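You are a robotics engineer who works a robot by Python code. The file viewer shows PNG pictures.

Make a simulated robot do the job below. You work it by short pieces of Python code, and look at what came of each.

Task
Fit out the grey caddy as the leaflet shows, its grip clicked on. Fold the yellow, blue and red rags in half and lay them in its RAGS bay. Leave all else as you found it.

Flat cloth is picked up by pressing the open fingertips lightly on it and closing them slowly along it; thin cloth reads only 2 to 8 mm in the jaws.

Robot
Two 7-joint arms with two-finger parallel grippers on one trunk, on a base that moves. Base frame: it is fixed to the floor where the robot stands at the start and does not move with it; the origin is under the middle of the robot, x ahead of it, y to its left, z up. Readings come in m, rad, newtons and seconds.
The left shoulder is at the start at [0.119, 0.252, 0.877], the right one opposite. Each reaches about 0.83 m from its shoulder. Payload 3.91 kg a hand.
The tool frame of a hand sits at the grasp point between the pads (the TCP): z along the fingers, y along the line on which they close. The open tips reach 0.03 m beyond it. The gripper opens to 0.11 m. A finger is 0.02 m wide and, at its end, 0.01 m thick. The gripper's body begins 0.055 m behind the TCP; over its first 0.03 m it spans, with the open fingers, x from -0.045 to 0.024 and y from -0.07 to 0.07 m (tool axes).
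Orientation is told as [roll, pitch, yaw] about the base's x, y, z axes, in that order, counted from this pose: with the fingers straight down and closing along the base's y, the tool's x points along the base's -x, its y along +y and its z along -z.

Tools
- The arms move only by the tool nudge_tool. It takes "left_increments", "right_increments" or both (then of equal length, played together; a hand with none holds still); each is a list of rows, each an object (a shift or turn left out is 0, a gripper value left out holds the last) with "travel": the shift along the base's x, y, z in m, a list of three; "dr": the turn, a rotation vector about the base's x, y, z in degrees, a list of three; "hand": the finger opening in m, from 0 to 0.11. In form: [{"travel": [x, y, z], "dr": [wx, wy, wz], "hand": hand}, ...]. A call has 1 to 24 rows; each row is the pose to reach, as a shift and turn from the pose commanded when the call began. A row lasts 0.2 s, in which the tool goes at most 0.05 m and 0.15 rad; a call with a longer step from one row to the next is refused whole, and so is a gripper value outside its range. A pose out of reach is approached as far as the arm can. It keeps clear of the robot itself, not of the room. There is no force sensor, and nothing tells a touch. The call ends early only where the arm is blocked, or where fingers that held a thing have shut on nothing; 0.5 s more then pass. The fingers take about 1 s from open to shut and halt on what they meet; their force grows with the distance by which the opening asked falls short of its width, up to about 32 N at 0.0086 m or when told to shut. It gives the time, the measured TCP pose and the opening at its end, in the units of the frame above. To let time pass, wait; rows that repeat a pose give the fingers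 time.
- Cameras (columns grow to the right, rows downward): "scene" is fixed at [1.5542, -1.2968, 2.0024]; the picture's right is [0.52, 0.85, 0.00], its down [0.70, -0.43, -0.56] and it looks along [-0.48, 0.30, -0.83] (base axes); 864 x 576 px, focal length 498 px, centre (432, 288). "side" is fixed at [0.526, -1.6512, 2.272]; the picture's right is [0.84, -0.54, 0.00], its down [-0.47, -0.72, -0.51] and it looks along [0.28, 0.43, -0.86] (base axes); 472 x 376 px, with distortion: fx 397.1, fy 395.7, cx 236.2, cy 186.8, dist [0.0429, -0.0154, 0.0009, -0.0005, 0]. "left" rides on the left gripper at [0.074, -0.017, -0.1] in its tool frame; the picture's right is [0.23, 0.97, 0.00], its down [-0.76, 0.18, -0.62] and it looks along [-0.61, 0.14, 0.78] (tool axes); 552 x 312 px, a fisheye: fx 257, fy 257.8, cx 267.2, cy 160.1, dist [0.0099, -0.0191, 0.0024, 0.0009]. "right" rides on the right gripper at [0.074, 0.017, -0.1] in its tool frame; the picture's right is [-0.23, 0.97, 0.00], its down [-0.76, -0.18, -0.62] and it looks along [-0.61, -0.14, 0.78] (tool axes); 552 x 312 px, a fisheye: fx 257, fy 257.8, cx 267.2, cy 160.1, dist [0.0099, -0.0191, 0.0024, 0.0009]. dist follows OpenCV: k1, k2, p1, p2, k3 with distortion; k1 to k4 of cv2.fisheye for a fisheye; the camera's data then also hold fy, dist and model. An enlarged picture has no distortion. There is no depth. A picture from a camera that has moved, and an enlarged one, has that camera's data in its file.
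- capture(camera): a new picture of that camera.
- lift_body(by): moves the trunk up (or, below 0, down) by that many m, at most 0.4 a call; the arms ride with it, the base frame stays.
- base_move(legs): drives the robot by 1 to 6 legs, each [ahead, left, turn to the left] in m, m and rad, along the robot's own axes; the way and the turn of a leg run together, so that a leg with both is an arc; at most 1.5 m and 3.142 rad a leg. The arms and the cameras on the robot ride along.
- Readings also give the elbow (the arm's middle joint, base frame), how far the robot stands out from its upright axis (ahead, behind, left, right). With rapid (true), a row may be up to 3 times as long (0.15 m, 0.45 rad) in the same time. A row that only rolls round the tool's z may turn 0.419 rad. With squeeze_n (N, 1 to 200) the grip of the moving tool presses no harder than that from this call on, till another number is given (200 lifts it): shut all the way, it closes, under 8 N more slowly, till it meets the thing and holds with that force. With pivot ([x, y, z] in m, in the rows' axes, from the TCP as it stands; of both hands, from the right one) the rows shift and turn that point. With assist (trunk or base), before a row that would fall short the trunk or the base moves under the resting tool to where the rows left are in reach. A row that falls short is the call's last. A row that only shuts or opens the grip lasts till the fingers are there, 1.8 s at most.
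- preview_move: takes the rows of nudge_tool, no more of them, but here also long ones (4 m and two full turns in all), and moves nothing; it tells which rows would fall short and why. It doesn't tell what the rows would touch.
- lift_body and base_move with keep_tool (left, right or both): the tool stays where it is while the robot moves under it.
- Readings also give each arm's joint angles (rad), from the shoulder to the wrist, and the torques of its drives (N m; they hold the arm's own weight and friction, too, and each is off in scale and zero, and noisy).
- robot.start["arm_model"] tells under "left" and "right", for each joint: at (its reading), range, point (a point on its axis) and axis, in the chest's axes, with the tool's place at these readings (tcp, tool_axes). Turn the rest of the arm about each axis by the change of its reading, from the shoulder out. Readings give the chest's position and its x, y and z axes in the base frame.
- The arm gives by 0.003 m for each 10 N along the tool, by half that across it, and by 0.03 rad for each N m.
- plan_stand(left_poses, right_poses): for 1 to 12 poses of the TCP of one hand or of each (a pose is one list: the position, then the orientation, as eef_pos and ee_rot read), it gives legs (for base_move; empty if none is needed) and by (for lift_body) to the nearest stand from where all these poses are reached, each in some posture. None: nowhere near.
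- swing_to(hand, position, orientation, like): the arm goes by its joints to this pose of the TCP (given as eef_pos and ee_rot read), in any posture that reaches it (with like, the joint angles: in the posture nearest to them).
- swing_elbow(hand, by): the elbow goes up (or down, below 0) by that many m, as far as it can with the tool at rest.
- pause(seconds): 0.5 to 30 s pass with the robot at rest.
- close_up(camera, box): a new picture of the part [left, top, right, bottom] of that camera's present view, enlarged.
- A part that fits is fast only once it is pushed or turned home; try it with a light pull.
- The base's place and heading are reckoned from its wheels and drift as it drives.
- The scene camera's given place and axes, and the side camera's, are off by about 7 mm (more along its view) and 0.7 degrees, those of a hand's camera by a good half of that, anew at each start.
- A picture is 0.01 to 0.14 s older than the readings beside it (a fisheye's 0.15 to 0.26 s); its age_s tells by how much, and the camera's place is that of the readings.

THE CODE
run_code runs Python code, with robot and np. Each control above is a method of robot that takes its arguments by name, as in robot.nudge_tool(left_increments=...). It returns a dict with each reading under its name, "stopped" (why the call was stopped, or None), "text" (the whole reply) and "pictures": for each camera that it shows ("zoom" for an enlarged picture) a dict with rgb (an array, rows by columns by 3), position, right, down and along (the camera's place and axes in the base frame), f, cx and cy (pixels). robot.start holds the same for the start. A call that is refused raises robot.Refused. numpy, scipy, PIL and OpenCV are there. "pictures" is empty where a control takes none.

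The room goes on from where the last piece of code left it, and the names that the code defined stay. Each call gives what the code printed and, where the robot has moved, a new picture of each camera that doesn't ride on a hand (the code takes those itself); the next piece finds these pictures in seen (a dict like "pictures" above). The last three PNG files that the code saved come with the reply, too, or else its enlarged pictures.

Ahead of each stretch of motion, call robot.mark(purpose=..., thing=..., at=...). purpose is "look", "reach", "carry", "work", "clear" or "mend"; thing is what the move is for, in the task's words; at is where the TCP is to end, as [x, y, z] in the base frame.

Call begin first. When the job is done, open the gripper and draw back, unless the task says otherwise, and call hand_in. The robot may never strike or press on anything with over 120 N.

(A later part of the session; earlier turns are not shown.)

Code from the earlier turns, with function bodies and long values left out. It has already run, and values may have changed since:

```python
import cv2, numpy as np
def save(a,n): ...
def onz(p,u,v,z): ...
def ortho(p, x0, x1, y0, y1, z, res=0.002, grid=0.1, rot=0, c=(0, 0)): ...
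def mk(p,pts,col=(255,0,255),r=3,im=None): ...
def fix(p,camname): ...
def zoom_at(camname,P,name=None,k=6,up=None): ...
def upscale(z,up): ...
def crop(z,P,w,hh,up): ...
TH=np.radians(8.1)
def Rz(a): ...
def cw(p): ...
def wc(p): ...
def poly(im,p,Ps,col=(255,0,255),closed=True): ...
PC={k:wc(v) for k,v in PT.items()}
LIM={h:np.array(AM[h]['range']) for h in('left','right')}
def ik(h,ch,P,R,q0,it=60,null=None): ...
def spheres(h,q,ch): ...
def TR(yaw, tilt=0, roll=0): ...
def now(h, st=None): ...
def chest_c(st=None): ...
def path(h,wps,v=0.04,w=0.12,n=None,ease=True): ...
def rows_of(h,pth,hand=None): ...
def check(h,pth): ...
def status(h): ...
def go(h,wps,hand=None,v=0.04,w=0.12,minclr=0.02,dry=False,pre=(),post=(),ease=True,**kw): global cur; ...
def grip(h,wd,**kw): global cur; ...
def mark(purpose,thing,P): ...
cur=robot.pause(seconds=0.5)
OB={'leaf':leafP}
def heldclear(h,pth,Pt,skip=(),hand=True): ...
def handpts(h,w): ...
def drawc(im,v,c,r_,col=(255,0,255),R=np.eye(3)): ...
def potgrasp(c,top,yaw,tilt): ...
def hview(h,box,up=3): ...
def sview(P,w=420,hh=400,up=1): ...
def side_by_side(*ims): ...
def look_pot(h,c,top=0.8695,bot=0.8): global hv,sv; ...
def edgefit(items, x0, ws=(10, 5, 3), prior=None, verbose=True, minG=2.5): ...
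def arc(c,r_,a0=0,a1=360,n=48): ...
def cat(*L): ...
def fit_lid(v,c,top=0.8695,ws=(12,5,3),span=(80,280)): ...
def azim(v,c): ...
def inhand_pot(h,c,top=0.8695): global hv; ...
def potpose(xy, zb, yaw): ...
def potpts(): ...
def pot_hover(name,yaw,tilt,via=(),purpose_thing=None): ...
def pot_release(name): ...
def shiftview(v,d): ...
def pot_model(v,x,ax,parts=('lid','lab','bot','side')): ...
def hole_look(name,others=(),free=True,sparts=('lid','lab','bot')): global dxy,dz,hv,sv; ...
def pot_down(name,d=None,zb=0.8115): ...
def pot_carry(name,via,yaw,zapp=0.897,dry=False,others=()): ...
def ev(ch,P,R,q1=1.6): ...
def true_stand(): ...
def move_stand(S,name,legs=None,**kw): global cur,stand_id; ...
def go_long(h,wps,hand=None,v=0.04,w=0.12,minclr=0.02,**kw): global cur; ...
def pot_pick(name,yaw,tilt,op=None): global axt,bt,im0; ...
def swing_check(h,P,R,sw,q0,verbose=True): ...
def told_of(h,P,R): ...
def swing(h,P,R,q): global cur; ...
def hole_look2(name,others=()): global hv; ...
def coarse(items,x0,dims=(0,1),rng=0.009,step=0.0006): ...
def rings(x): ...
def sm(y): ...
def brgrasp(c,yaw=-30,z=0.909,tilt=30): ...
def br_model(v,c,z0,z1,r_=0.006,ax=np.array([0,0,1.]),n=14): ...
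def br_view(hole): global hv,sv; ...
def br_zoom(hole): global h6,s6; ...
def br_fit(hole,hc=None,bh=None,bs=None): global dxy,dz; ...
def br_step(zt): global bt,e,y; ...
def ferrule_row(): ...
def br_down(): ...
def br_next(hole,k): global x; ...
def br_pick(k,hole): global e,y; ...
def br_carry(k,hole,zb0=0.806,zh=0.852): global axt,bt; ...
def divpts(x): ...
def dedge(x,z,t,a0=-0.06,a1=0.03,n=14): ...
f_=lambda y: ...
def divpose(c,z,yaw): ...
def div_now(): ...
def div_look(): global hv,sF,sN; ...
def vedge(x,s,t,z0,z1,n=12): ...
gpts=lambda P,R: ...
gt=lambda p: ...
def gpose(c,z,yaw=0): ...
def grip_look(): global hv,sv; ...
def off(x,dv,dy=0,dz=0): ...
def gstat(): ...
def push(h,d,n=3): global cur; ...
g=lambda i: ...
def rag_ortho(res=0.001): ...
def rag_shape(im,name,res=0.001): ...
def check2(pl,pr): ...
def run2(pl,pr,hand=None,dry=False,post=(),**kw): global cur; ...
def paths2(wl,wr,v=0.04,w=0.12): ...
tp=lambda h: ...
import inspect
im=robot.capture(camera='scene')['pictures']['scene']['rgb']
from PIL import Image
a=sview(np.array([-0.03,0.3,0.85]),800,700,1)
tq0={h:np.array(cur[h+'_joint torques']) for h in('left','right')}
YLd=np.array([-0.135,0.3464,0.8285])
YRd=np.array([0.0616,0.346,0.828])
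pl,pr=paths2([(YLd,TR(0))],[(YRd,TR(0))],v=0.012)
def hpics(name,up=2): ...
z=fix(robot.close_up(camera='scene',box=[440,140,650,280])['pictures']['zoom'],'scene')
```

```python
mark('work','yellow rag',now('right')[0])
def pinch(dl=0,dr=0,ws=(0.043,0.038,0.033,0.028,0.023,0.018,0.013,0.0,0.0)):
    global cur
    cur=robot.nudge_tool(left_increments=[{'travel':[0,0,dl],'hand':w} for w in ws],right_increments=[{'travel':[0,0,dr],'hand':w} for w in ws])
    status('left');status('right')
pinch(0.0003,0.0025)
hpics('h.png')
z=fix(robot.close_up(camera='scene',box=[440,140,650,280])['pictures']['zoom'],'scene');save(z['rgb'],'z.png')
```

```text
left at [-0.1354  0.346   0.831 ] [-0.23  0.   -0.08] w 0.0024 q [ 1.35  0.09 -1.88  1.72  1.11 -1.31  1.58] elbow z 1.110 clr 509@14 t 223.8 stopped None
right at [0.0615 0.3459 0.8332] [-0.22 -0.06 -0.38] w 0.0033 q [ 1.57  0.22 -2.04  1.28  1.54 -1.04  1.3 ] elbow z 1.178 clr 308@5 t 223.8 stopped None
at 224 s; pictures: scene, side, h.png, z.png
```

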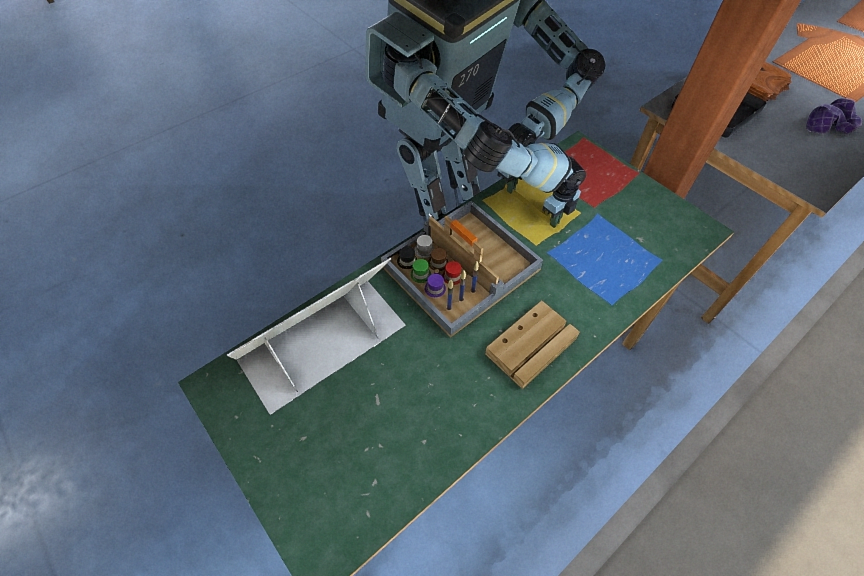

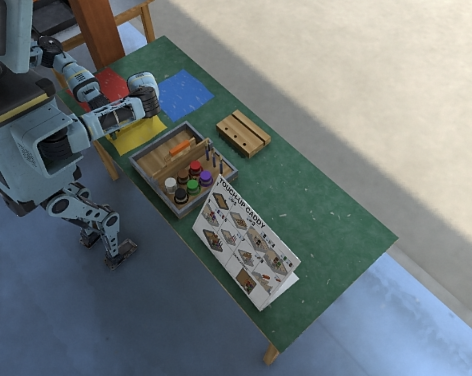

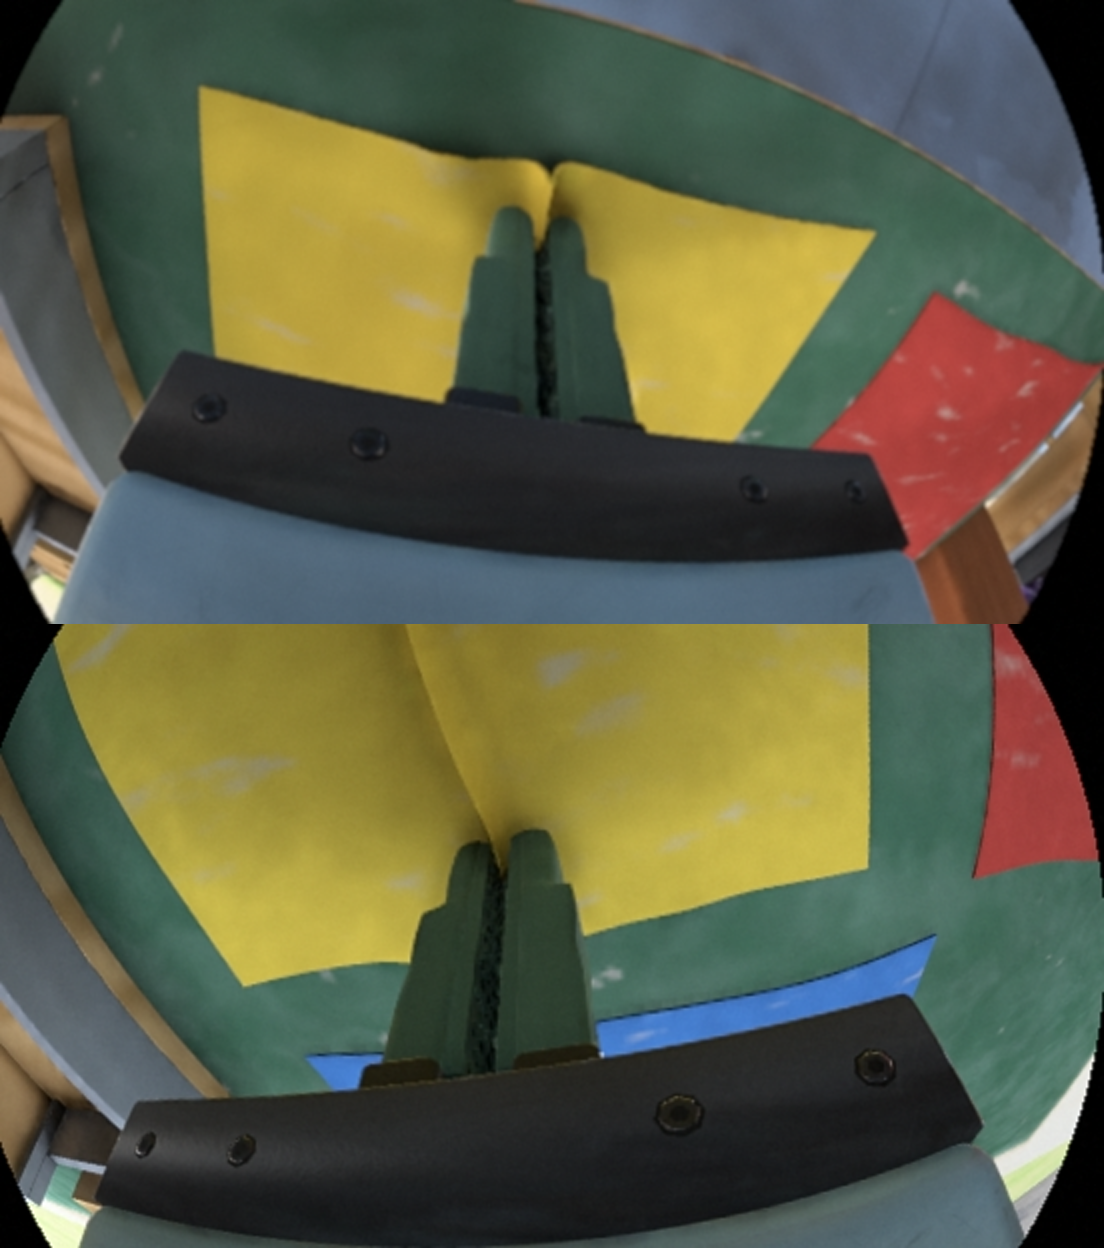

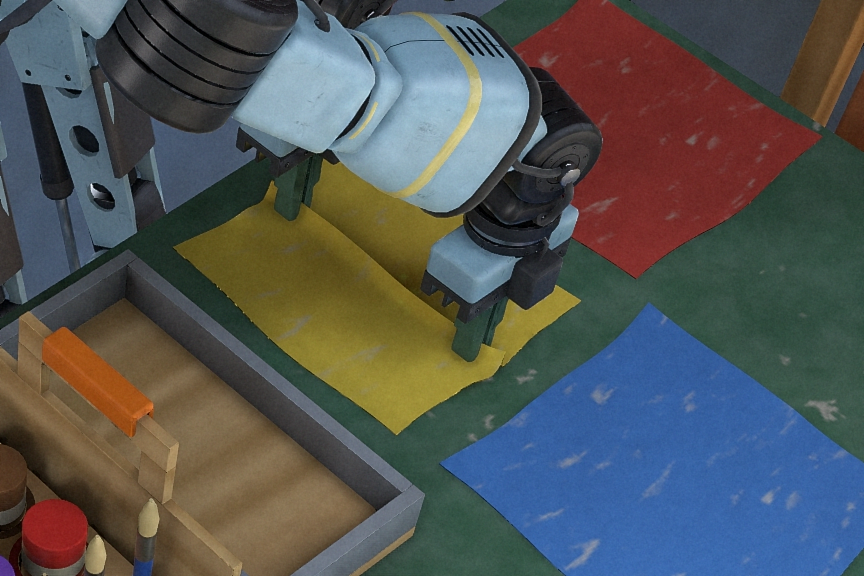

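```python
L0=now('left')[0].copy();R0p=now('right')[0].copy()
def two(c,sep=0.197,R=None,ang=0):
    # c: mid point (caddy frame); right hand at +u for ang=0
    d=Rz(np.radians(ang))@np.array([sep/2,0,0]);R=TR(0) if R is None else R
    return (np.array(c)-d,R),(np.array(c)+d,R)
W=[two([-0.037,0.346,0.90]),two([-0.035,0.344,0.97]),two([-0.025,0.30,1.015])]
mark('carry','yellow rag',W[-1][1][0])
pl,pr=paths2([w[0] for w in W],[w[1] for w in W],v=0.028)
run2(pl,pr)
hpics('h.png')
z=fix(robot.close_up(camera='scene',box=[430,100,670,260])['pictures']['zoom'],'scene');save(z['rgb'],'z.png')
z=fix(robot.close_up(camera='side',box=[70,50,220,170])['pictures']['zoom'],'side');save(upscale(z,2)['rgb'],'z2.png')
```

```text
rows 9 sim [ 1.62 -0.02 -1.6   1.81  1.44 -1.58  1.65] [ 1.9   0.46 -1.92  1.59  1.71 -1.29  1.27] err 0.000 arm-arm 39 mm ((15, 16), 8)
left at [-0.1231  0.3007  1.0125] [0.23 0.23 0.15] w 0.0024 q [ 1.62 -0.02 -1.6   1.81  1.44 -1.58  1.66] elbow z 1.204 clr 481@14 t 226.2 stopped None
right at [0.0732 0.3002 1.0128] [0.3  0.17 0.14] w 0.0022 q [ 1.9   0.46 -1.92  1.6   1.7  -1.28  1.27] elbow z 1.284 clr 291@5 t 226.2 stopped None
at 228 s; pictures: scene, side, h.png, z.png, z2.png
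```

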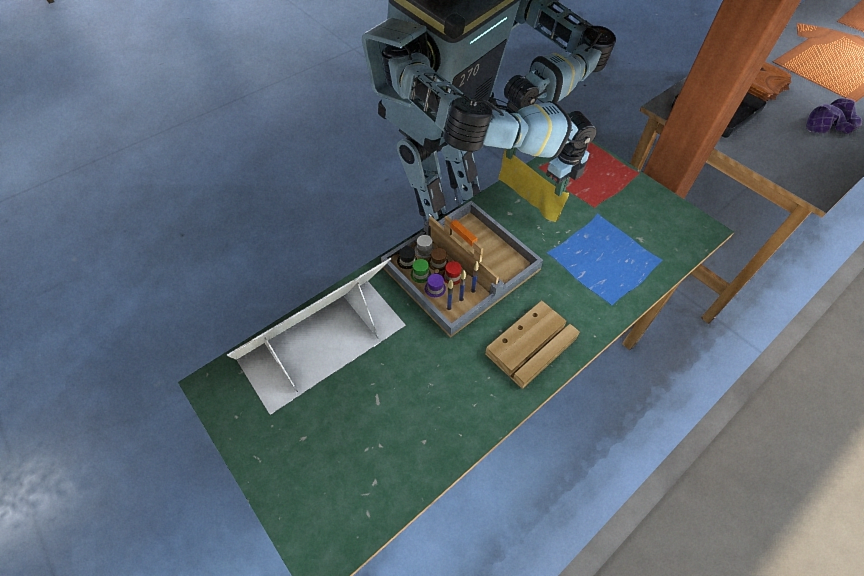

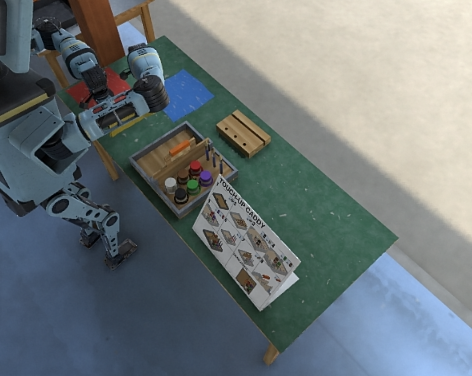

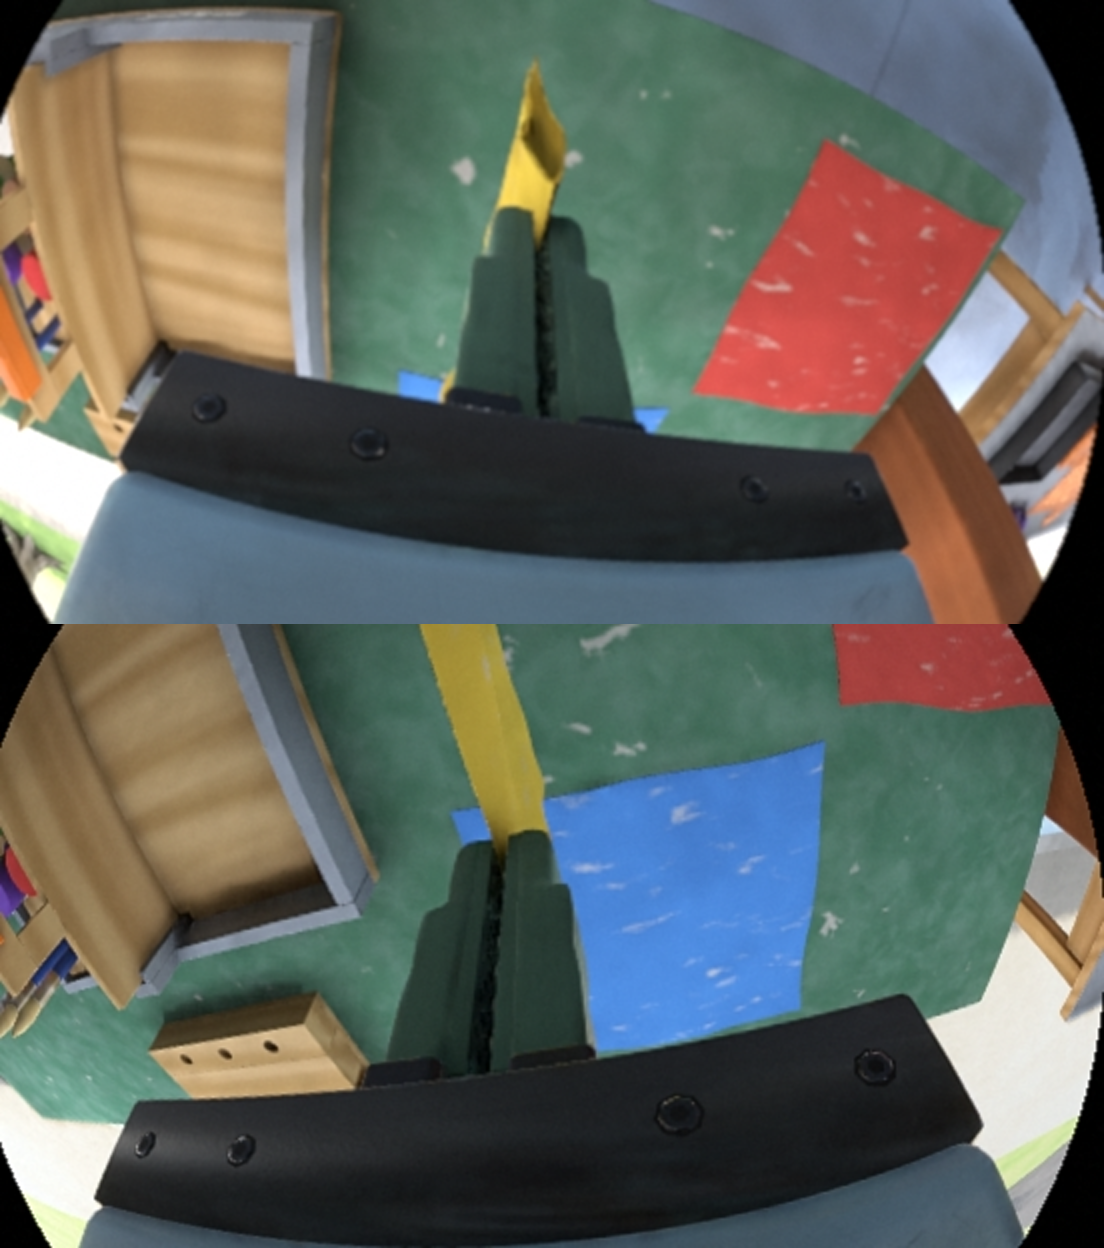

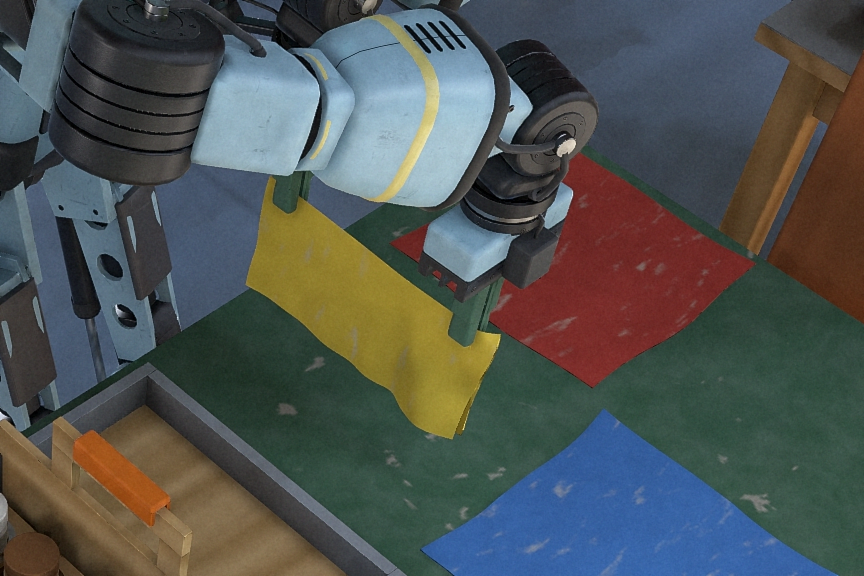

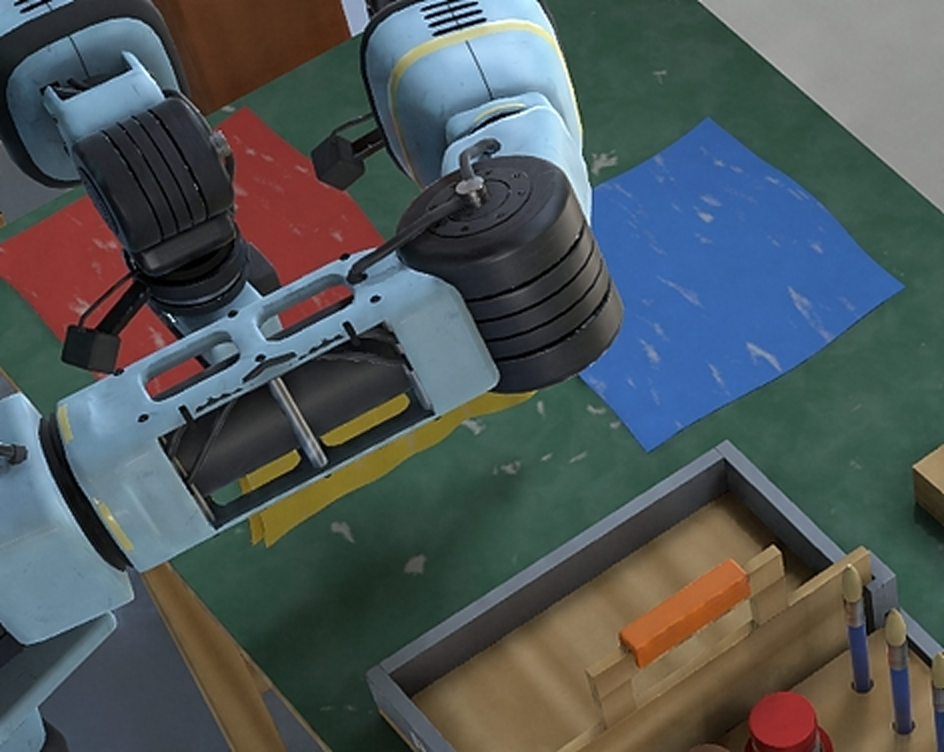

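```python
z=fix(robot.close_up(camera='scene',box=[430,100,670,260])['pictures']['zoom'],'scene')
def rayc(p,uv):
    d=np.array(p['along'])+np.array(p['right'])*(uv[0]-p['cx'])/p['f']+np.array(p['down'])*(uv[1]-p['cy'])/p['f']
    o=wc(np.array(p['position']));return o,Rz(-TH)@d
def onv(p,uv,v):
    o,d=rayc(p,uv);return o+d*(v-o[1])/d[1]
for n,uv in dict(nearbottom=(247,285),farbottom=(453,437),farb2=(463,430),fartop=(500,335),neartop=(270,176),tipR=(466,345),tipL=(287,212),midbot=(350,363),midtop=(375,252)).items():
    print(n,onv(z,uv,0.300).round(4))
save(z['rgb'][150:480,220:540],'z.png')
print(list(OB.keys()))
def tipP(tip,R): return np.array(tip)-0.03*R[:,2]
print(TR(0,0,-35)[:,2])
```

```text
nearbottom [-0.1568  0.3     0.8672]
farbottom [0.0897 0.3    0.8735]
farb2 [0.0968 0.3    0.8882]
fartop [0.1029 0.3    1.0026]
neartop [-0.1497  0.3     0.9958]
tipR [0.0766 0.3    0.9714]
tipL [-0.1254  0.3     0.9731]
midbot [-0.0287  0.3     0.8684]
midtop [-0.0287  0.3     0.9959]
['leaf', 'posts', 'walls', 'knob', 'black', 'white', 'green', 'brown', 'purple', 'red', 'inb3', 'inb2', 'inb1', 'div']
[ 0.     -0.5736 -0.8192]
at 228 s; pictures: z.png
```

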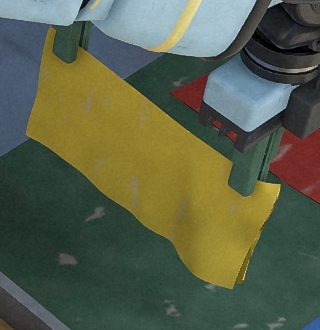

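```python
def tw(u,v,zt,roll,sep=0.1965):
    R=TR(0,0,roll);return two(tipP([u,v,zt],R),sep,R)
W=[tw(-0.008,0.19,0.987,-9),tw(0.001,0.10,0.972,-20),tw(0.002,0.04,0.937,-28)]
pl,pr=paths2([w[0] for w in W],[w[1] for w in W],v=0.03)
for h,p_ in(('left',pl),('right',pr)): heldclear(h,p_,handpts(h,0.003)); print(check(h,p_))
mark('carry','yellow rag',W[-1][1][0])
run2(pl,pr)
hpics('h.png')
z=fix(robot.close_up(camera='scene',box=[400,140,610,280])['pictures']['zoom'],'scene');save(z['rgb'],'z.png')
```

```text
clear {'div': '30@9.5'}
left rows 10 sim q [ 1.35 -0.38 -1.57  1.09  1.25 -1.1   1.4 ] err 0.095 leaflet clearance 313 mm (part 20,row 8)
(0.3135383517031114, 0.09537410512611026)
clear {'div': '31@9.5'}
right rows 10 sim q [ 1.94  0.73 -2.22  1.62  1.44 -1.47  1.07] err 0.000 leaflet clearance 232 mm (part 5,row 9)
(0.2320946023563808, 0.00018915357769972485)
rows 10 sim [ 1.35 -0.38 -1.57  1.09  1.25 -1.1   1.4 ] [ 1.94  0.73 -2.22  1.62  1.44 -1.47  1.07] err 0.095 arm-arm -2 mm ((14, 16), 9)
NOT MOVED: left hand would fall short: row 6, 7, 8, 9, 10 (row 6: the arm would meet the robot's body; short by 0.02 m and 0.035 rad; no clear posture reaches the last pose from here; it does with the base 0.0 m ahead and -0.1 to the left; with assist the robot looks for a place from which the rows are in reach)
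Traceback (most recent call last):
  File "code111", line 7, in <module>
    run2(pl,pr)
    ~~~~^^^^^^^
  File "code103", line 21, in run2
    if not dry: raise RuntimeError('check failed')
                ^^^^^^^^^^^^^^^^^^^^^^^^^^^^^^^^^^
RuntimeError: check failed
at 228 s; pictures: scene, side
```

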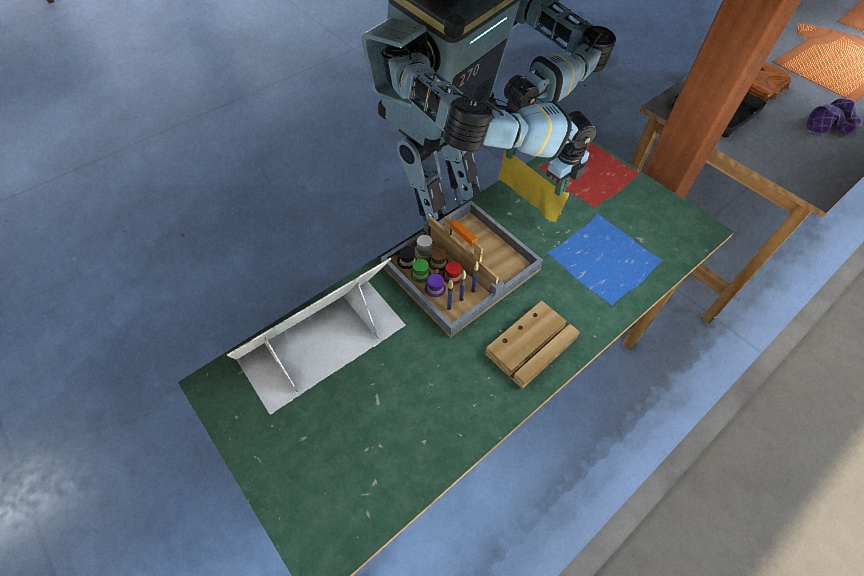

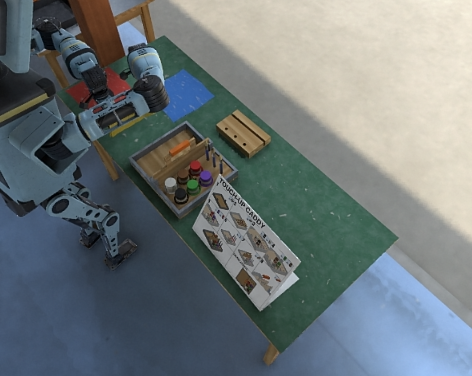

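```python
print(true_stand(), chest_c())
print([j['range'] for j in robot.start['arm_model']['left']['joints']] if isinstance(robot.start['arm_model']['left'],dict) and 'joints' in robot.start['arm_model']['left'] else robot.start['arm_model']['left'])
print(cur['stands out'],cur['trunk travel left (down, up)'])
save(np.zeros((8,8,3),np.uint8),'n.png')
```

```text
(-0.42529021381092735, 0.33493002674253536, 0.17557079313930965) (array([-0.4322,  0.3356,  1.2537]), array([[ 0.9681, -0.1781,  0.1759],
       [ 0.1752,  0.9841,  0.0318],
       [-0.1788,  0.    ,  0.9839]]))
{'at': [2.95048, 0.32742, -1.4022, 1.38073, -0.99536, 2.00643, -1.89421], 'range': [[-1.15192, 2.96706], [-0.40143, 2.56563], [-2.56563, 2.56563], [0.03491, 2.51327], [-2.86234, 2.86234], [-2.00713, 2.00713], [-3.00197, 3.00197]], 'point': [[0.02, 0.182, 0.0], [0.02, 0.252, 0.0], [0.038, 0.2841, 0.0928], [0.0767, 0.331, 0.3197], [0.0758, 0.2616, 0.3955], [0.0615, 0.0828, 0.5026], [0.0986, 0.0827, 0.4621]], 'axis': [[0.0, -1.0, 0.0], [-0.9818, 0.0, 0.1899], [-0.1798, -0.3216, -0.9297], [0.9781, -0.159, -0.1342], [0.0688, 0.8559, -0.5125], [0.697, 0.3263, 0.6385], [-0.6761, 0.0025, 0.7368]], 'slides': [False, False, False, False, False, False, False], 'tcp': [0.1899, 0.0824, 0.3626], 'tool_axes': [[-0.7368, -0.009, -0.676], [-0.0049, 1.0, -0.008], [0.6761, -0.0025, -0.7368]]}
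[0.54, 0.28, 0.31, 0.45] [-0.502, 0.013]
at 228 s; pictures: n.png
```

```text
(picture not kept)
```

```python
def T2(S): 
    return Rz(S[2]),np.array([S[0],S[1],0])
def to_cur(S,P,R):
    # pose (caddy frame) as seen from stand S -> equivalent pose at the present stand
    Rc,tc=T2(true_stand());Rs,ts=T2(S);A=Rc@Rs.T;return A@(np.array(P)-ts)+tc,A@R
def from_cur(S,P,R):
    Rc,tc=T2(true_stand());Rs,ts=T2(S);A=Rs@Rc.T;return A@(np.array(P)-tc)+ts,A@R
def sim2(S,W,v=0.03,q0=None,preview=False):
    wl=[to_cur(S,*w[0]) for w in W];wr=[to_cur(S,*w[1]) for w in W]
    pl,pr=paths2(wl,wr,v=v);ch=chest_c();q={h:np.array(cur[h+'_joint angles']) for h in('left','right')};dm=9;em=0;mg={'left':(9,0),'right':(9,0)}
    for a_,b_ in zip(pl,pr):
        Sp={}
        for h,(P,R) in(('left',a_),('right',b_)):
            q[h],e=ik(h,ch,P,R,q[h]);em=max(em,e);Sp[h]=spheres(h,q[h],ch);m=np.minimum(q[h]-LIM[h][:,0],LIM[h][:,1]-q[h])
            if m.min()<mg[h][0]: mg[h]=(round(m.min(),2),int(m.argmin())+1)
        d=np.linalg.norm(Sp['left'][:,None,:3]-Sp['right'][None,:,:3],axis=2)-Sp['left'][:,None,3]-Sp['right'][None,:,3];dm=min(dm,d.min())
    out='err %.3f arm-arm %d margins %s'%(em,dm*1000,mg)
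    if preview:
        k=int(np.ceil(len(pl)/24));idx=list(range(len(pl)-1,-1,-k))[::-1]
        out+=' | '+robot.preview_move(left_increments=rows_of('left',[pl[i] for i in idx]),right_increments=rows_of('right',[pr[i] for i in idx]))['text'][:170]
    return out
LAY=[tw(0.002,0.04,0.937,-28),tw(0.002,0.085,0.885,-25),tw(0.002,0.133,0.824,-20)]
for S in [(u,v,np.radians(a)) for u in(-0.425,) for v in(0.25,0.2,0.15) for a in(20,10,0)]+[(-0.37,0.2,0),(-0.37,0.2,0.17),(-0.37,0.15,0.17),(-0.47,0.25,0),(-0.425,0.3,-0.1)]:
    print(np.round(S,3),sim2(S,LAY,preview=True))
save(np.zeros((8,8,3),np.uint8),'n.png')
```

```text
[-0.425  0.25   0.349] err 0.038 arm-arm 21 margins {'left': (0.02, 2), 'right': (0.35, 3)} | left hand would fall short: row 4, 5, 6, 7, 8, 9, 10, 11, 12, 13 (row 4: the arm would meet the robot's body; short by 0.009 m and 0.017 rad; another posture of the arm r
[-0.425  0.25   0.175] err 0.000 arm-arm 33 margins {'left': (0.12, 2), 'right': (0.4, 3)} | every row is in reach
[-0.425  0.25   0.   ] err 0.000 arm-arm 16 margins {'left': (0.27, 2), 'right': (0.44, 3)} | every row is in reach
[-0.425  0.2    0.349] err 0.000 arm-arm 37 margins {'left': (0.11, 2), 'right': (0.38, 3)} | every row is in reach
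[-0.425  0.2    0.175] err 0.000 arm-arm 37 margins {'left': (0.26, 2), 'right': (0.42, 3)} | every row is in reach
[-0.425  0.2    0.   ] err 0.000 arm-arm 12 margins {'left': (0.37, 2), 'right': (0.3, 2)} | every row is in reach
[-0.425  0.15   0.349] err 0.000 arm-arm 38 margins {'left': (0.25, 2), 'right': (0.41, 3)} | every row is in reach
[-0.425  0.15   0.175] err 0.000 arm-arm 34 margins {'left': (0.36, 2), 'right': (0.42, 2)} | every row is in reach
[-0.425  0.15   0.   ] err 0.000 arm-arm -2 margins {'left': (0.41, 2), 'right': (0.09, 2)} | every row is in reach
[-0.37  0.2   0.  ] err 0.000 arm-arm 38 margins {'left': (0.36, 2), 'right': (0.4, 2)} | every row is in reach
[-0.37  0.2   0.17] err 0.000 arm-arm 38 margins {'left': (0.27, 2), 'right': (0.41, 3)} | every row is in reach
[-0.37  0.15  0.17] err 0.000 arm-arm 38 margins {'left': (0.36, 2), 'right': (0.44, 3)} | every row is in reach
[-0.47  0.25  0.  ] err 0.000 arm-arm -18 margins {'left': (0.27, 2), 'right': (0.29, 2)} | every row is in reach
[-0.425  0.3   -0.1  ] err 0.000 arm-arm -3 margins {'left': (0.23, 2), 'right': (0.42, 2)} | every row is in reach
at 228 s; pictures: scene, side, n.png
```

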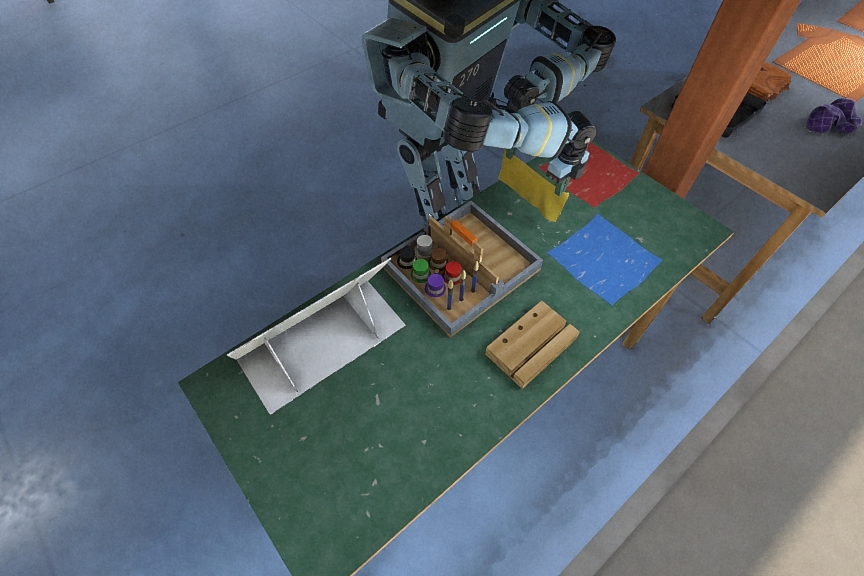

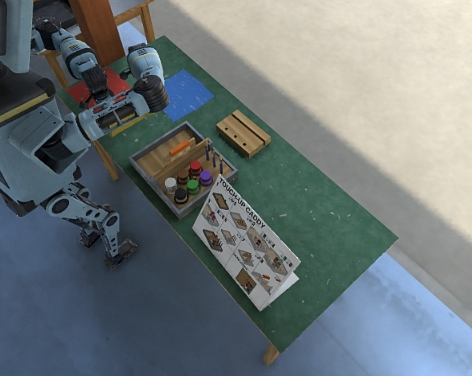

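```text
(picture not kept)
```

```python
SB=(-0.40,0.235,np.radians(7))
print(sim2(SB,LAY,preview=True))
for h in('left','right'): print(from_cur(SB,*now(h))[0])
mark('carry','yellow rag',from_cur(SB,*now('right'))[0])
move_stand(SB,'SB1')
status('left');status('right')
hpics('h.png')
```

```text
err 0.000 arm-arm 37 margins {'left': (0.22, 2), 'right': (0.41, 3)} | every row is in reach
[-0.1001  0.1847  1.0125]
[0.0959 0.1737 1.0128]
legs [[ 0.01  -0.103 -0.053]] stand [-0.401  0.24   0.123] stopped None
left at [-0.1002  0.1873  1.0127] [ 0.11  0.17 -2.95] w 0.0024 q [ 1.62 -0.02 -1.6   1.81  1.44 -1.58  1.66] elbow z 1.204 clr 367@14 t 229.6 stopped None
right at [0.0959 0.176  1.0123] [ 0.23  0.   -2.95] w 0.0022 q [ 1.9   0.46 -1.92  1.6   1.7  -1.28  1.27] elbow z 1.284 clr 209@5 t 229.6 stopped None
at 231 s; pictures: scene, side, h.png
```

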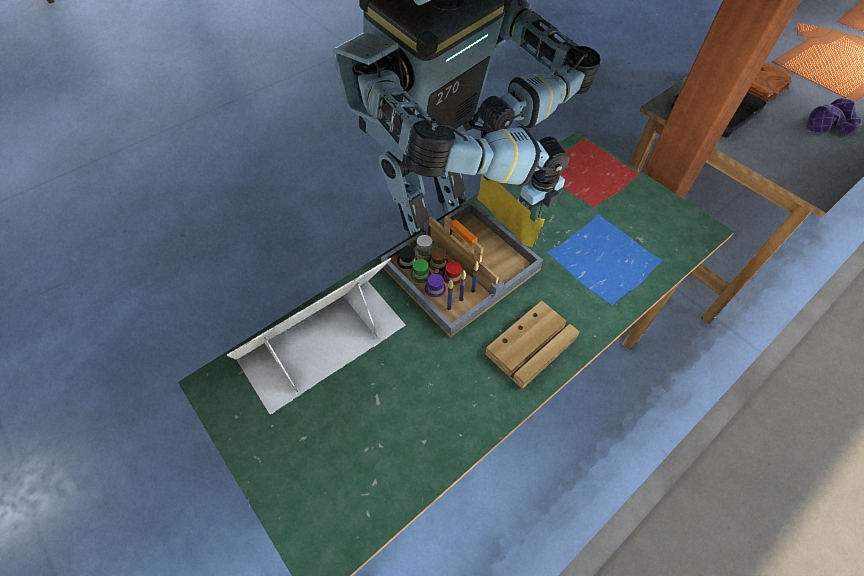

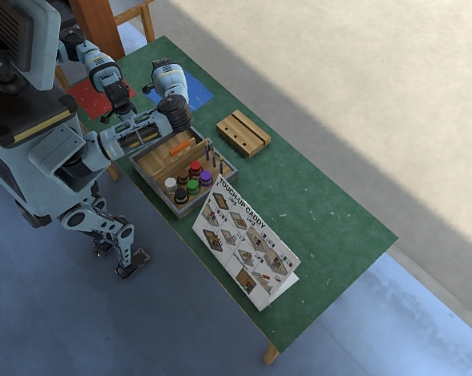

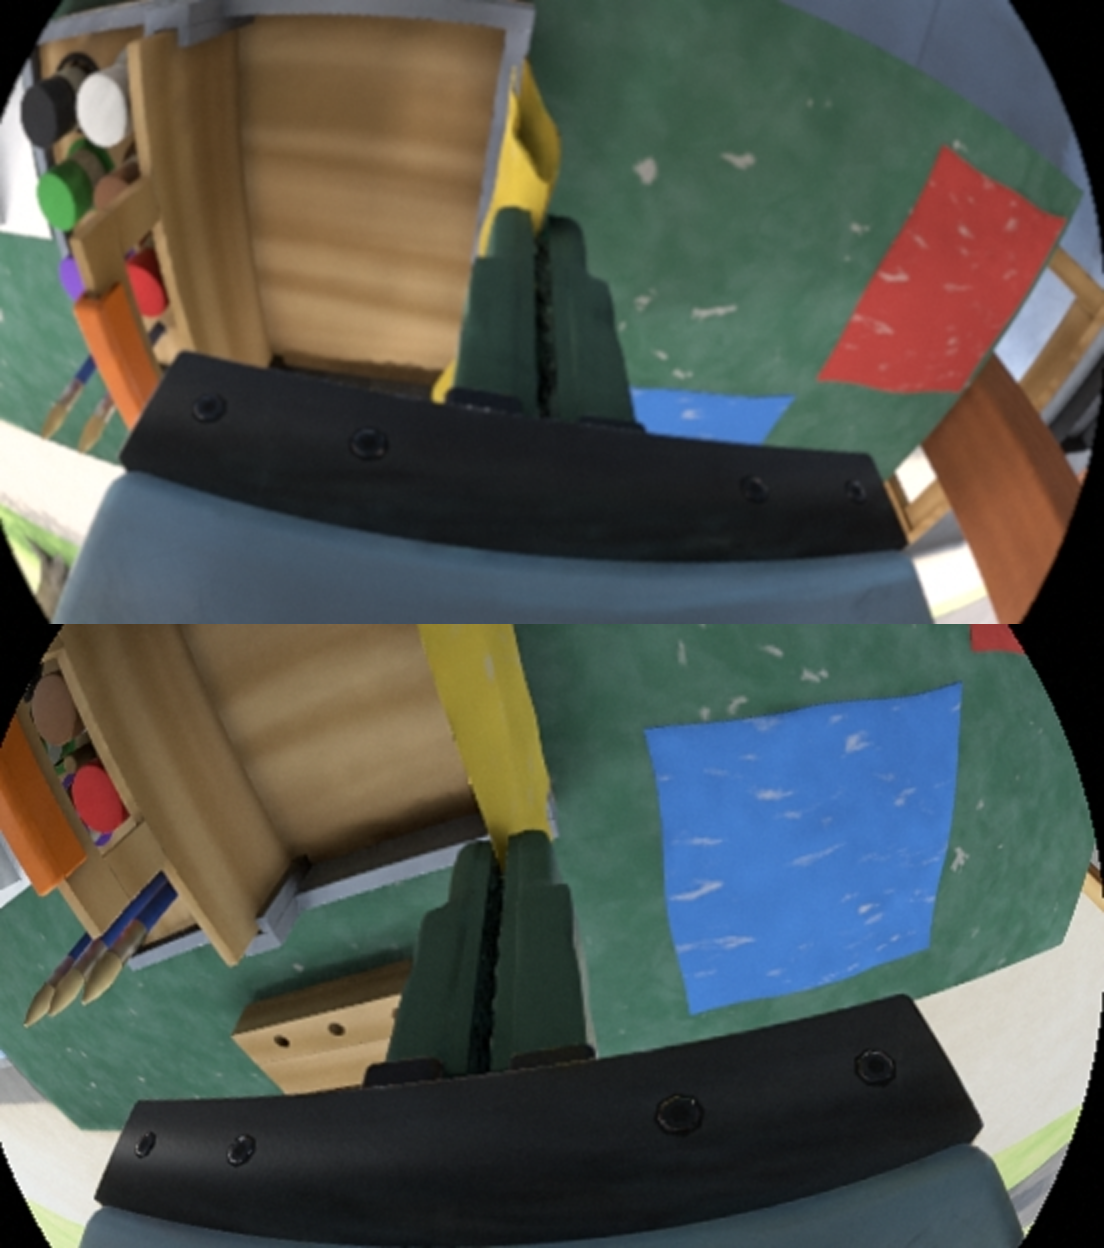

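```python
print(list(PC.keys()))
def bay_overlay(h,box=(0,0,552,260),up=2):
    v=hview(h,list(box),up);im=v['rgb'].copy()
    for ps in ([(-.145,.002,.812),(.145,.002,.812),(.145,.168,.812),(-.145,.168,.812)],[(-.145,.0125,.849),(-.145,.168,.849),(.145,.168,.849),(.145,.0125,.849)],[(-.156,-.179,.849),(-.156,.179,.849),(.156,.179,.849),(.156,-.179,.849)]):
        poly(im,v,[cw(np.array(p)) for p in ps],(255,0,255))
    im=mk(v,[cw(np.array(PC[k])) for k in PC if k[0] in 'br' and len(k)==3],(255,255,0),4,im)
    return im,v
a,vl=bay_overlay('left');b,vr=bay_overlay('right');print(a.shape)
save(a,'a.png');save(b,'b.png')
```

```text
['cNL', 'cFL', 'cFR', 'cNR', 'cFRb', 'i1', 'i2', 'i3', 'i4', 'ih1', 'ih2', 'ih3', 'hred', 'hpur', 'hbrn', 'hgrn', 'hwht', 'hblk', 'knob', 'b1t', 'b2t', 'b3t', 'b1h', 'b2h', 'b3h', 'hL', 'hR', 'dL', 'dR', 'dRb', 'tNL', 'tFL', 'rNL', 'rFL', 'rFR', 'rNR', 'yNL', 'yFL', 'yFR', 'yNR', 'bNL', 'bFL', 'bFR', 'bNR', 'lTL', 'lTR', 'lbase', 'purple', 'brown', 'red', 'white', 'green', 'black', 'gA', 'gB']
(520, 1104, 3)
at 232 s; pictures: a.png, b.png
```

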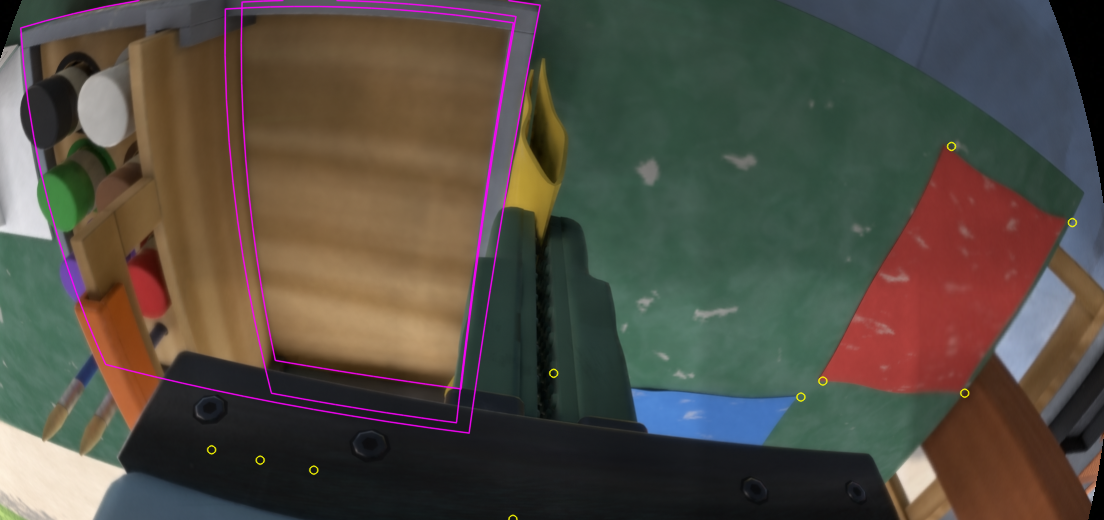

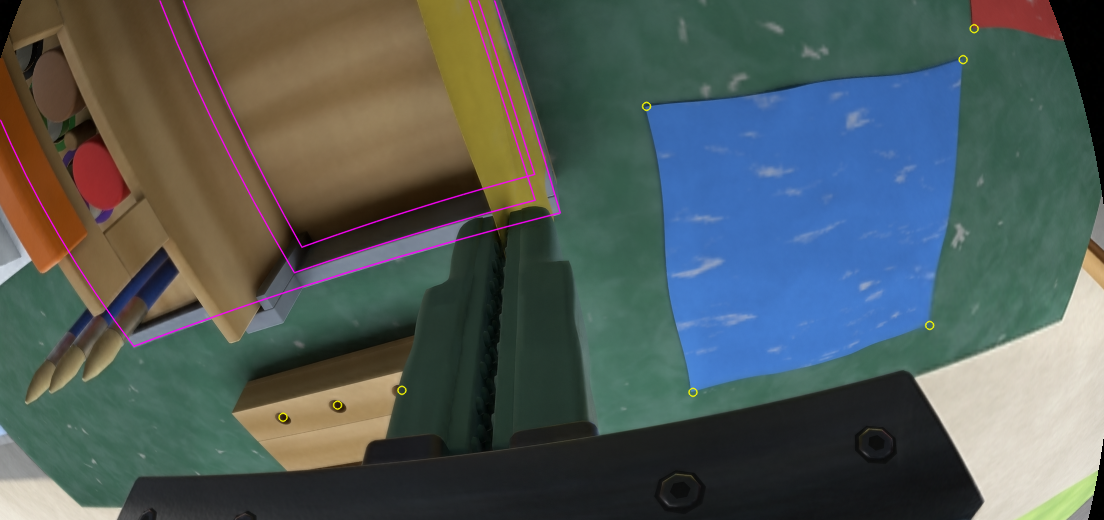

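```python
W=[tw(0.002,0.10,0.974,-16),tw(0.003,0.04,0.937,-28)]
pl,pr=paths2([w[0] for w in W],[w[1] for w in W],v=0.026)
for h,p_ in(('left',pl),('right',pr)): heldclear(h,p_,handpts(h,0.003)); check(h,p_)
mark('carry','yellow rag',W[-1][1][0])
run2(pl,pr)
a,vl=bay_overlay('left');b,vr=bay_overlay('right')
save(np.vstack([a,b]),'a.png')
z=fix(robot.close_up(camera='scene',box=[400,140,610,280])['pictures']['zoom'],'scene');save(z['rgb'],'z.png')
```

```text
clear {'div': '29@6.5'}
left rows 7 sim q [ 1.37 -0.14 -1.6   1.6   1.18 -1.12  1.62] err 0.000 leaflet clearance 251 mm (part 20,row 6)
clear {'div': '32@6.5'}
right rows 7 sim q [ 1.9   0.45 -2.17  1.57  1.54 -1.5   1.22] err 0.000 leaflet clearance 206 mm (part 5,row 6)
rows 7 sim [ 1.37 -0.14 -1.6   1.6   1.18 -1.12  1.62] [ 1.9   0.45 -2.17  1.57  1.54 -1.5   1.22] err 0.000 arm-arm 37 mm ((15, 16), 3)
left at [-0.0944  0.0536  0.9641] [-27.79   0.11  -0.14] w 0.0024 q [ 1.38 -0.14 -1.59  1.6   1.18 -1.13  1.62] elbow z 1.129 clr 250@20 t 234.7 stopped None
right at [0.1014 0.053  0.9637] [-28.07  -0.11  -0.25] w 0.0022 q [ 1.89  0.45 -2.15  1.57  1.53 -1.52  1.22] elbow z 1.276 clr 202@5 t 234.7 stopped None
at 236 s; pictures: scene, side, a.png, z.png
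```

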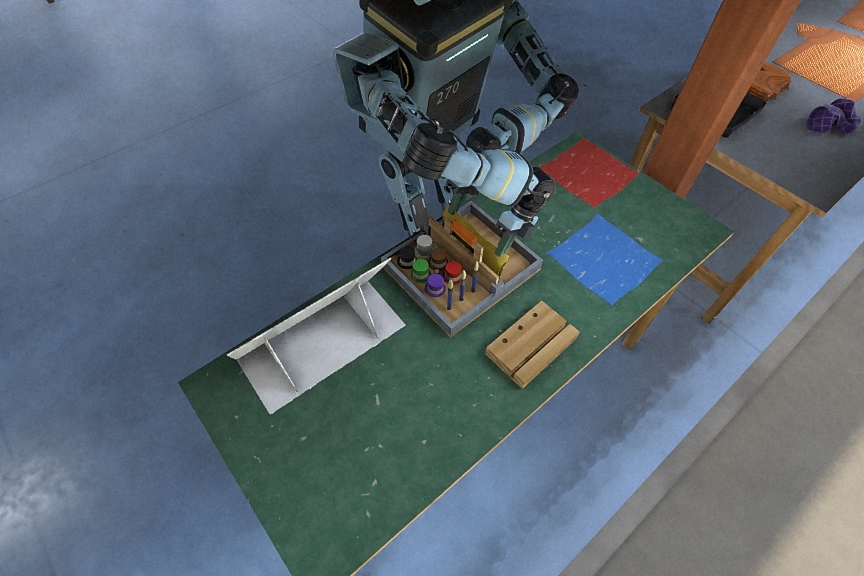

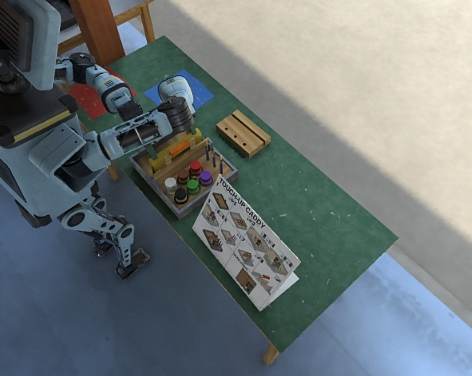

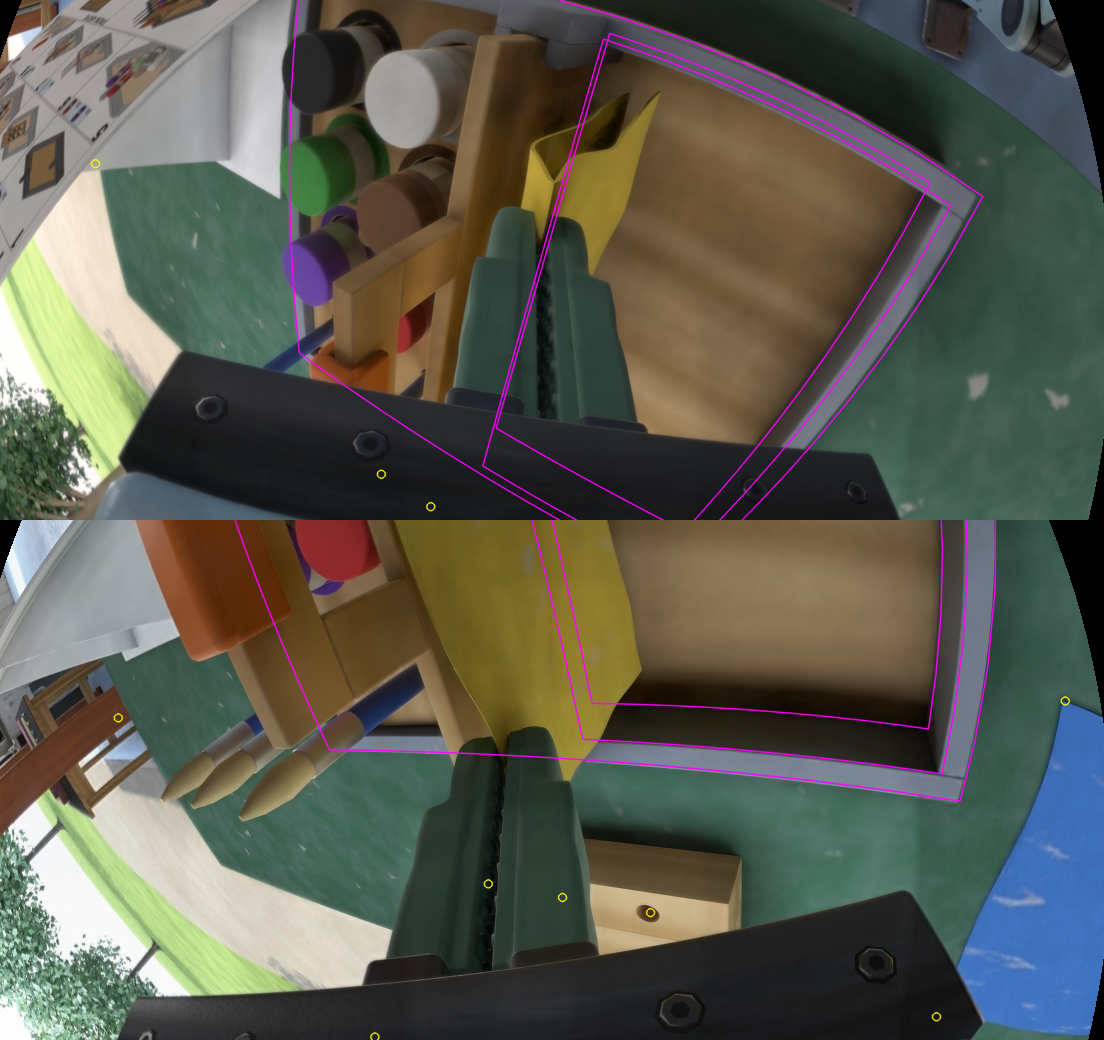

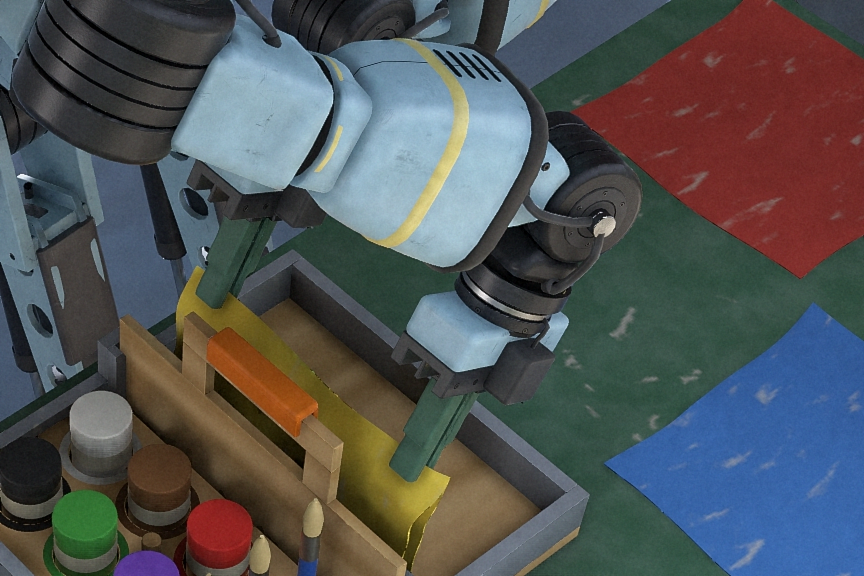

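```python
for v_,uv in((vl,(630,93)),(vl,(660,91)),(vr,(641,150))):
    print([wc(onz(v_,uv[0],uv[1],z_)).round(4) for z_ in(0.815,0.825,0.835)])
save(np.zeros((8,8,3),np.uint8),'n.png')
```

```text
[array([-0.1204,  0.0215,  0.815 ]), array([-0.1223,  0.0241,  0.825 ]), array([-0.1241,  0.0267,  0.835 ])]
[array([-0.1266,  0.035 ,  0.815 ]), array([-0.1283,  0.037 ,  0.825 ]), array([-0.1299,  0.039 ,  0.835 ])]
[array([0.1256, 0.0325, 0.815 ]), array([0.1215, 0.0362, 0.825 ]), array([0.1174, 0.0399, 0.835 ])]
at 236 s; pictures: n.png
```

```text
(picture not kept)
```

```python
def layW(z0=0.812,u=0.003,ve=0.135):
    return [tw(u,0.047,z0+0.110,-28),tw(u,0.071,z0+0.091,-27),tw(u,0.100,z0+0.060,-24),tw(u,ve-0.011,z0+0.030,-19),tw(u,ve,z0+0.011,-15)]
W=layW()
pl,pr=paths2([w[0] for w in W],[w[1] for w in W],v=0.014)
for h,p_ in(('left',pl),('right',pr)): heldclear(h,p_,handpts(h,0.003)); check(h,p_)
mark('work','yellow rag',W[-1][1][0])
run2(pl,pr)
a,vl=bay_overlay('left');b,vr=bay_overlay('right')
save(np.vstack([a,b]),'a.png')
z=fix(robot.close_up(camera='scene',box=[420,170,570,270])['pictures']['zoom'],'scene');save(z['rgb'],'z.png')
```

```text
clear {'posts': '56@2.0', 'walls': '9@11.5', 'div': '30@0.0'}
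left rows 12 sim q [ 1.3  -0.01 -1.78  1.6   1.1  -1.15  1.58] err 0.000 leaflet clearance 253 mm (part 20,row 0)
clear {'posts': '53@2.0', 'walls': '9@11.5', 'div': '32@0.0'}
right rows 12 sim q [ 1.64  0.28 -2.09  1.32  1.49 -1.26  1.22] err 0.000 leaflet clearance 188 mm (part 5,row 11)
rows 12 sim [ 1.3  -0.01 -1.78  1.6   1.1  -1.15  1.58] [ 1.64  0.28 -2.09  1.32  1.49 -1.26  1.22] err 0.000 arm-arm 38 mm ((15, 16), 0)
left at [-0.0958  0.1438  0.8513] [-15.3   -0.17  -0.08] w 0.0024 q [ 1.29 -0.01 -1.78  1.61  1.1  -1.14  1.58] elbow z 1.097 clr 330@14 t 238.5 stopped None
right at [0.1014 0.142  0.8517] [-15.01   0.11   0.2 ] w 0.0022 q [ 1.64  0.28 -2.1   1.32  1.5  -1.25  1.22] elbow z 1.198 clr 190@5 t 238.5 stopped None
at 238 s; pictures: scene, side, a.png, z.png
```

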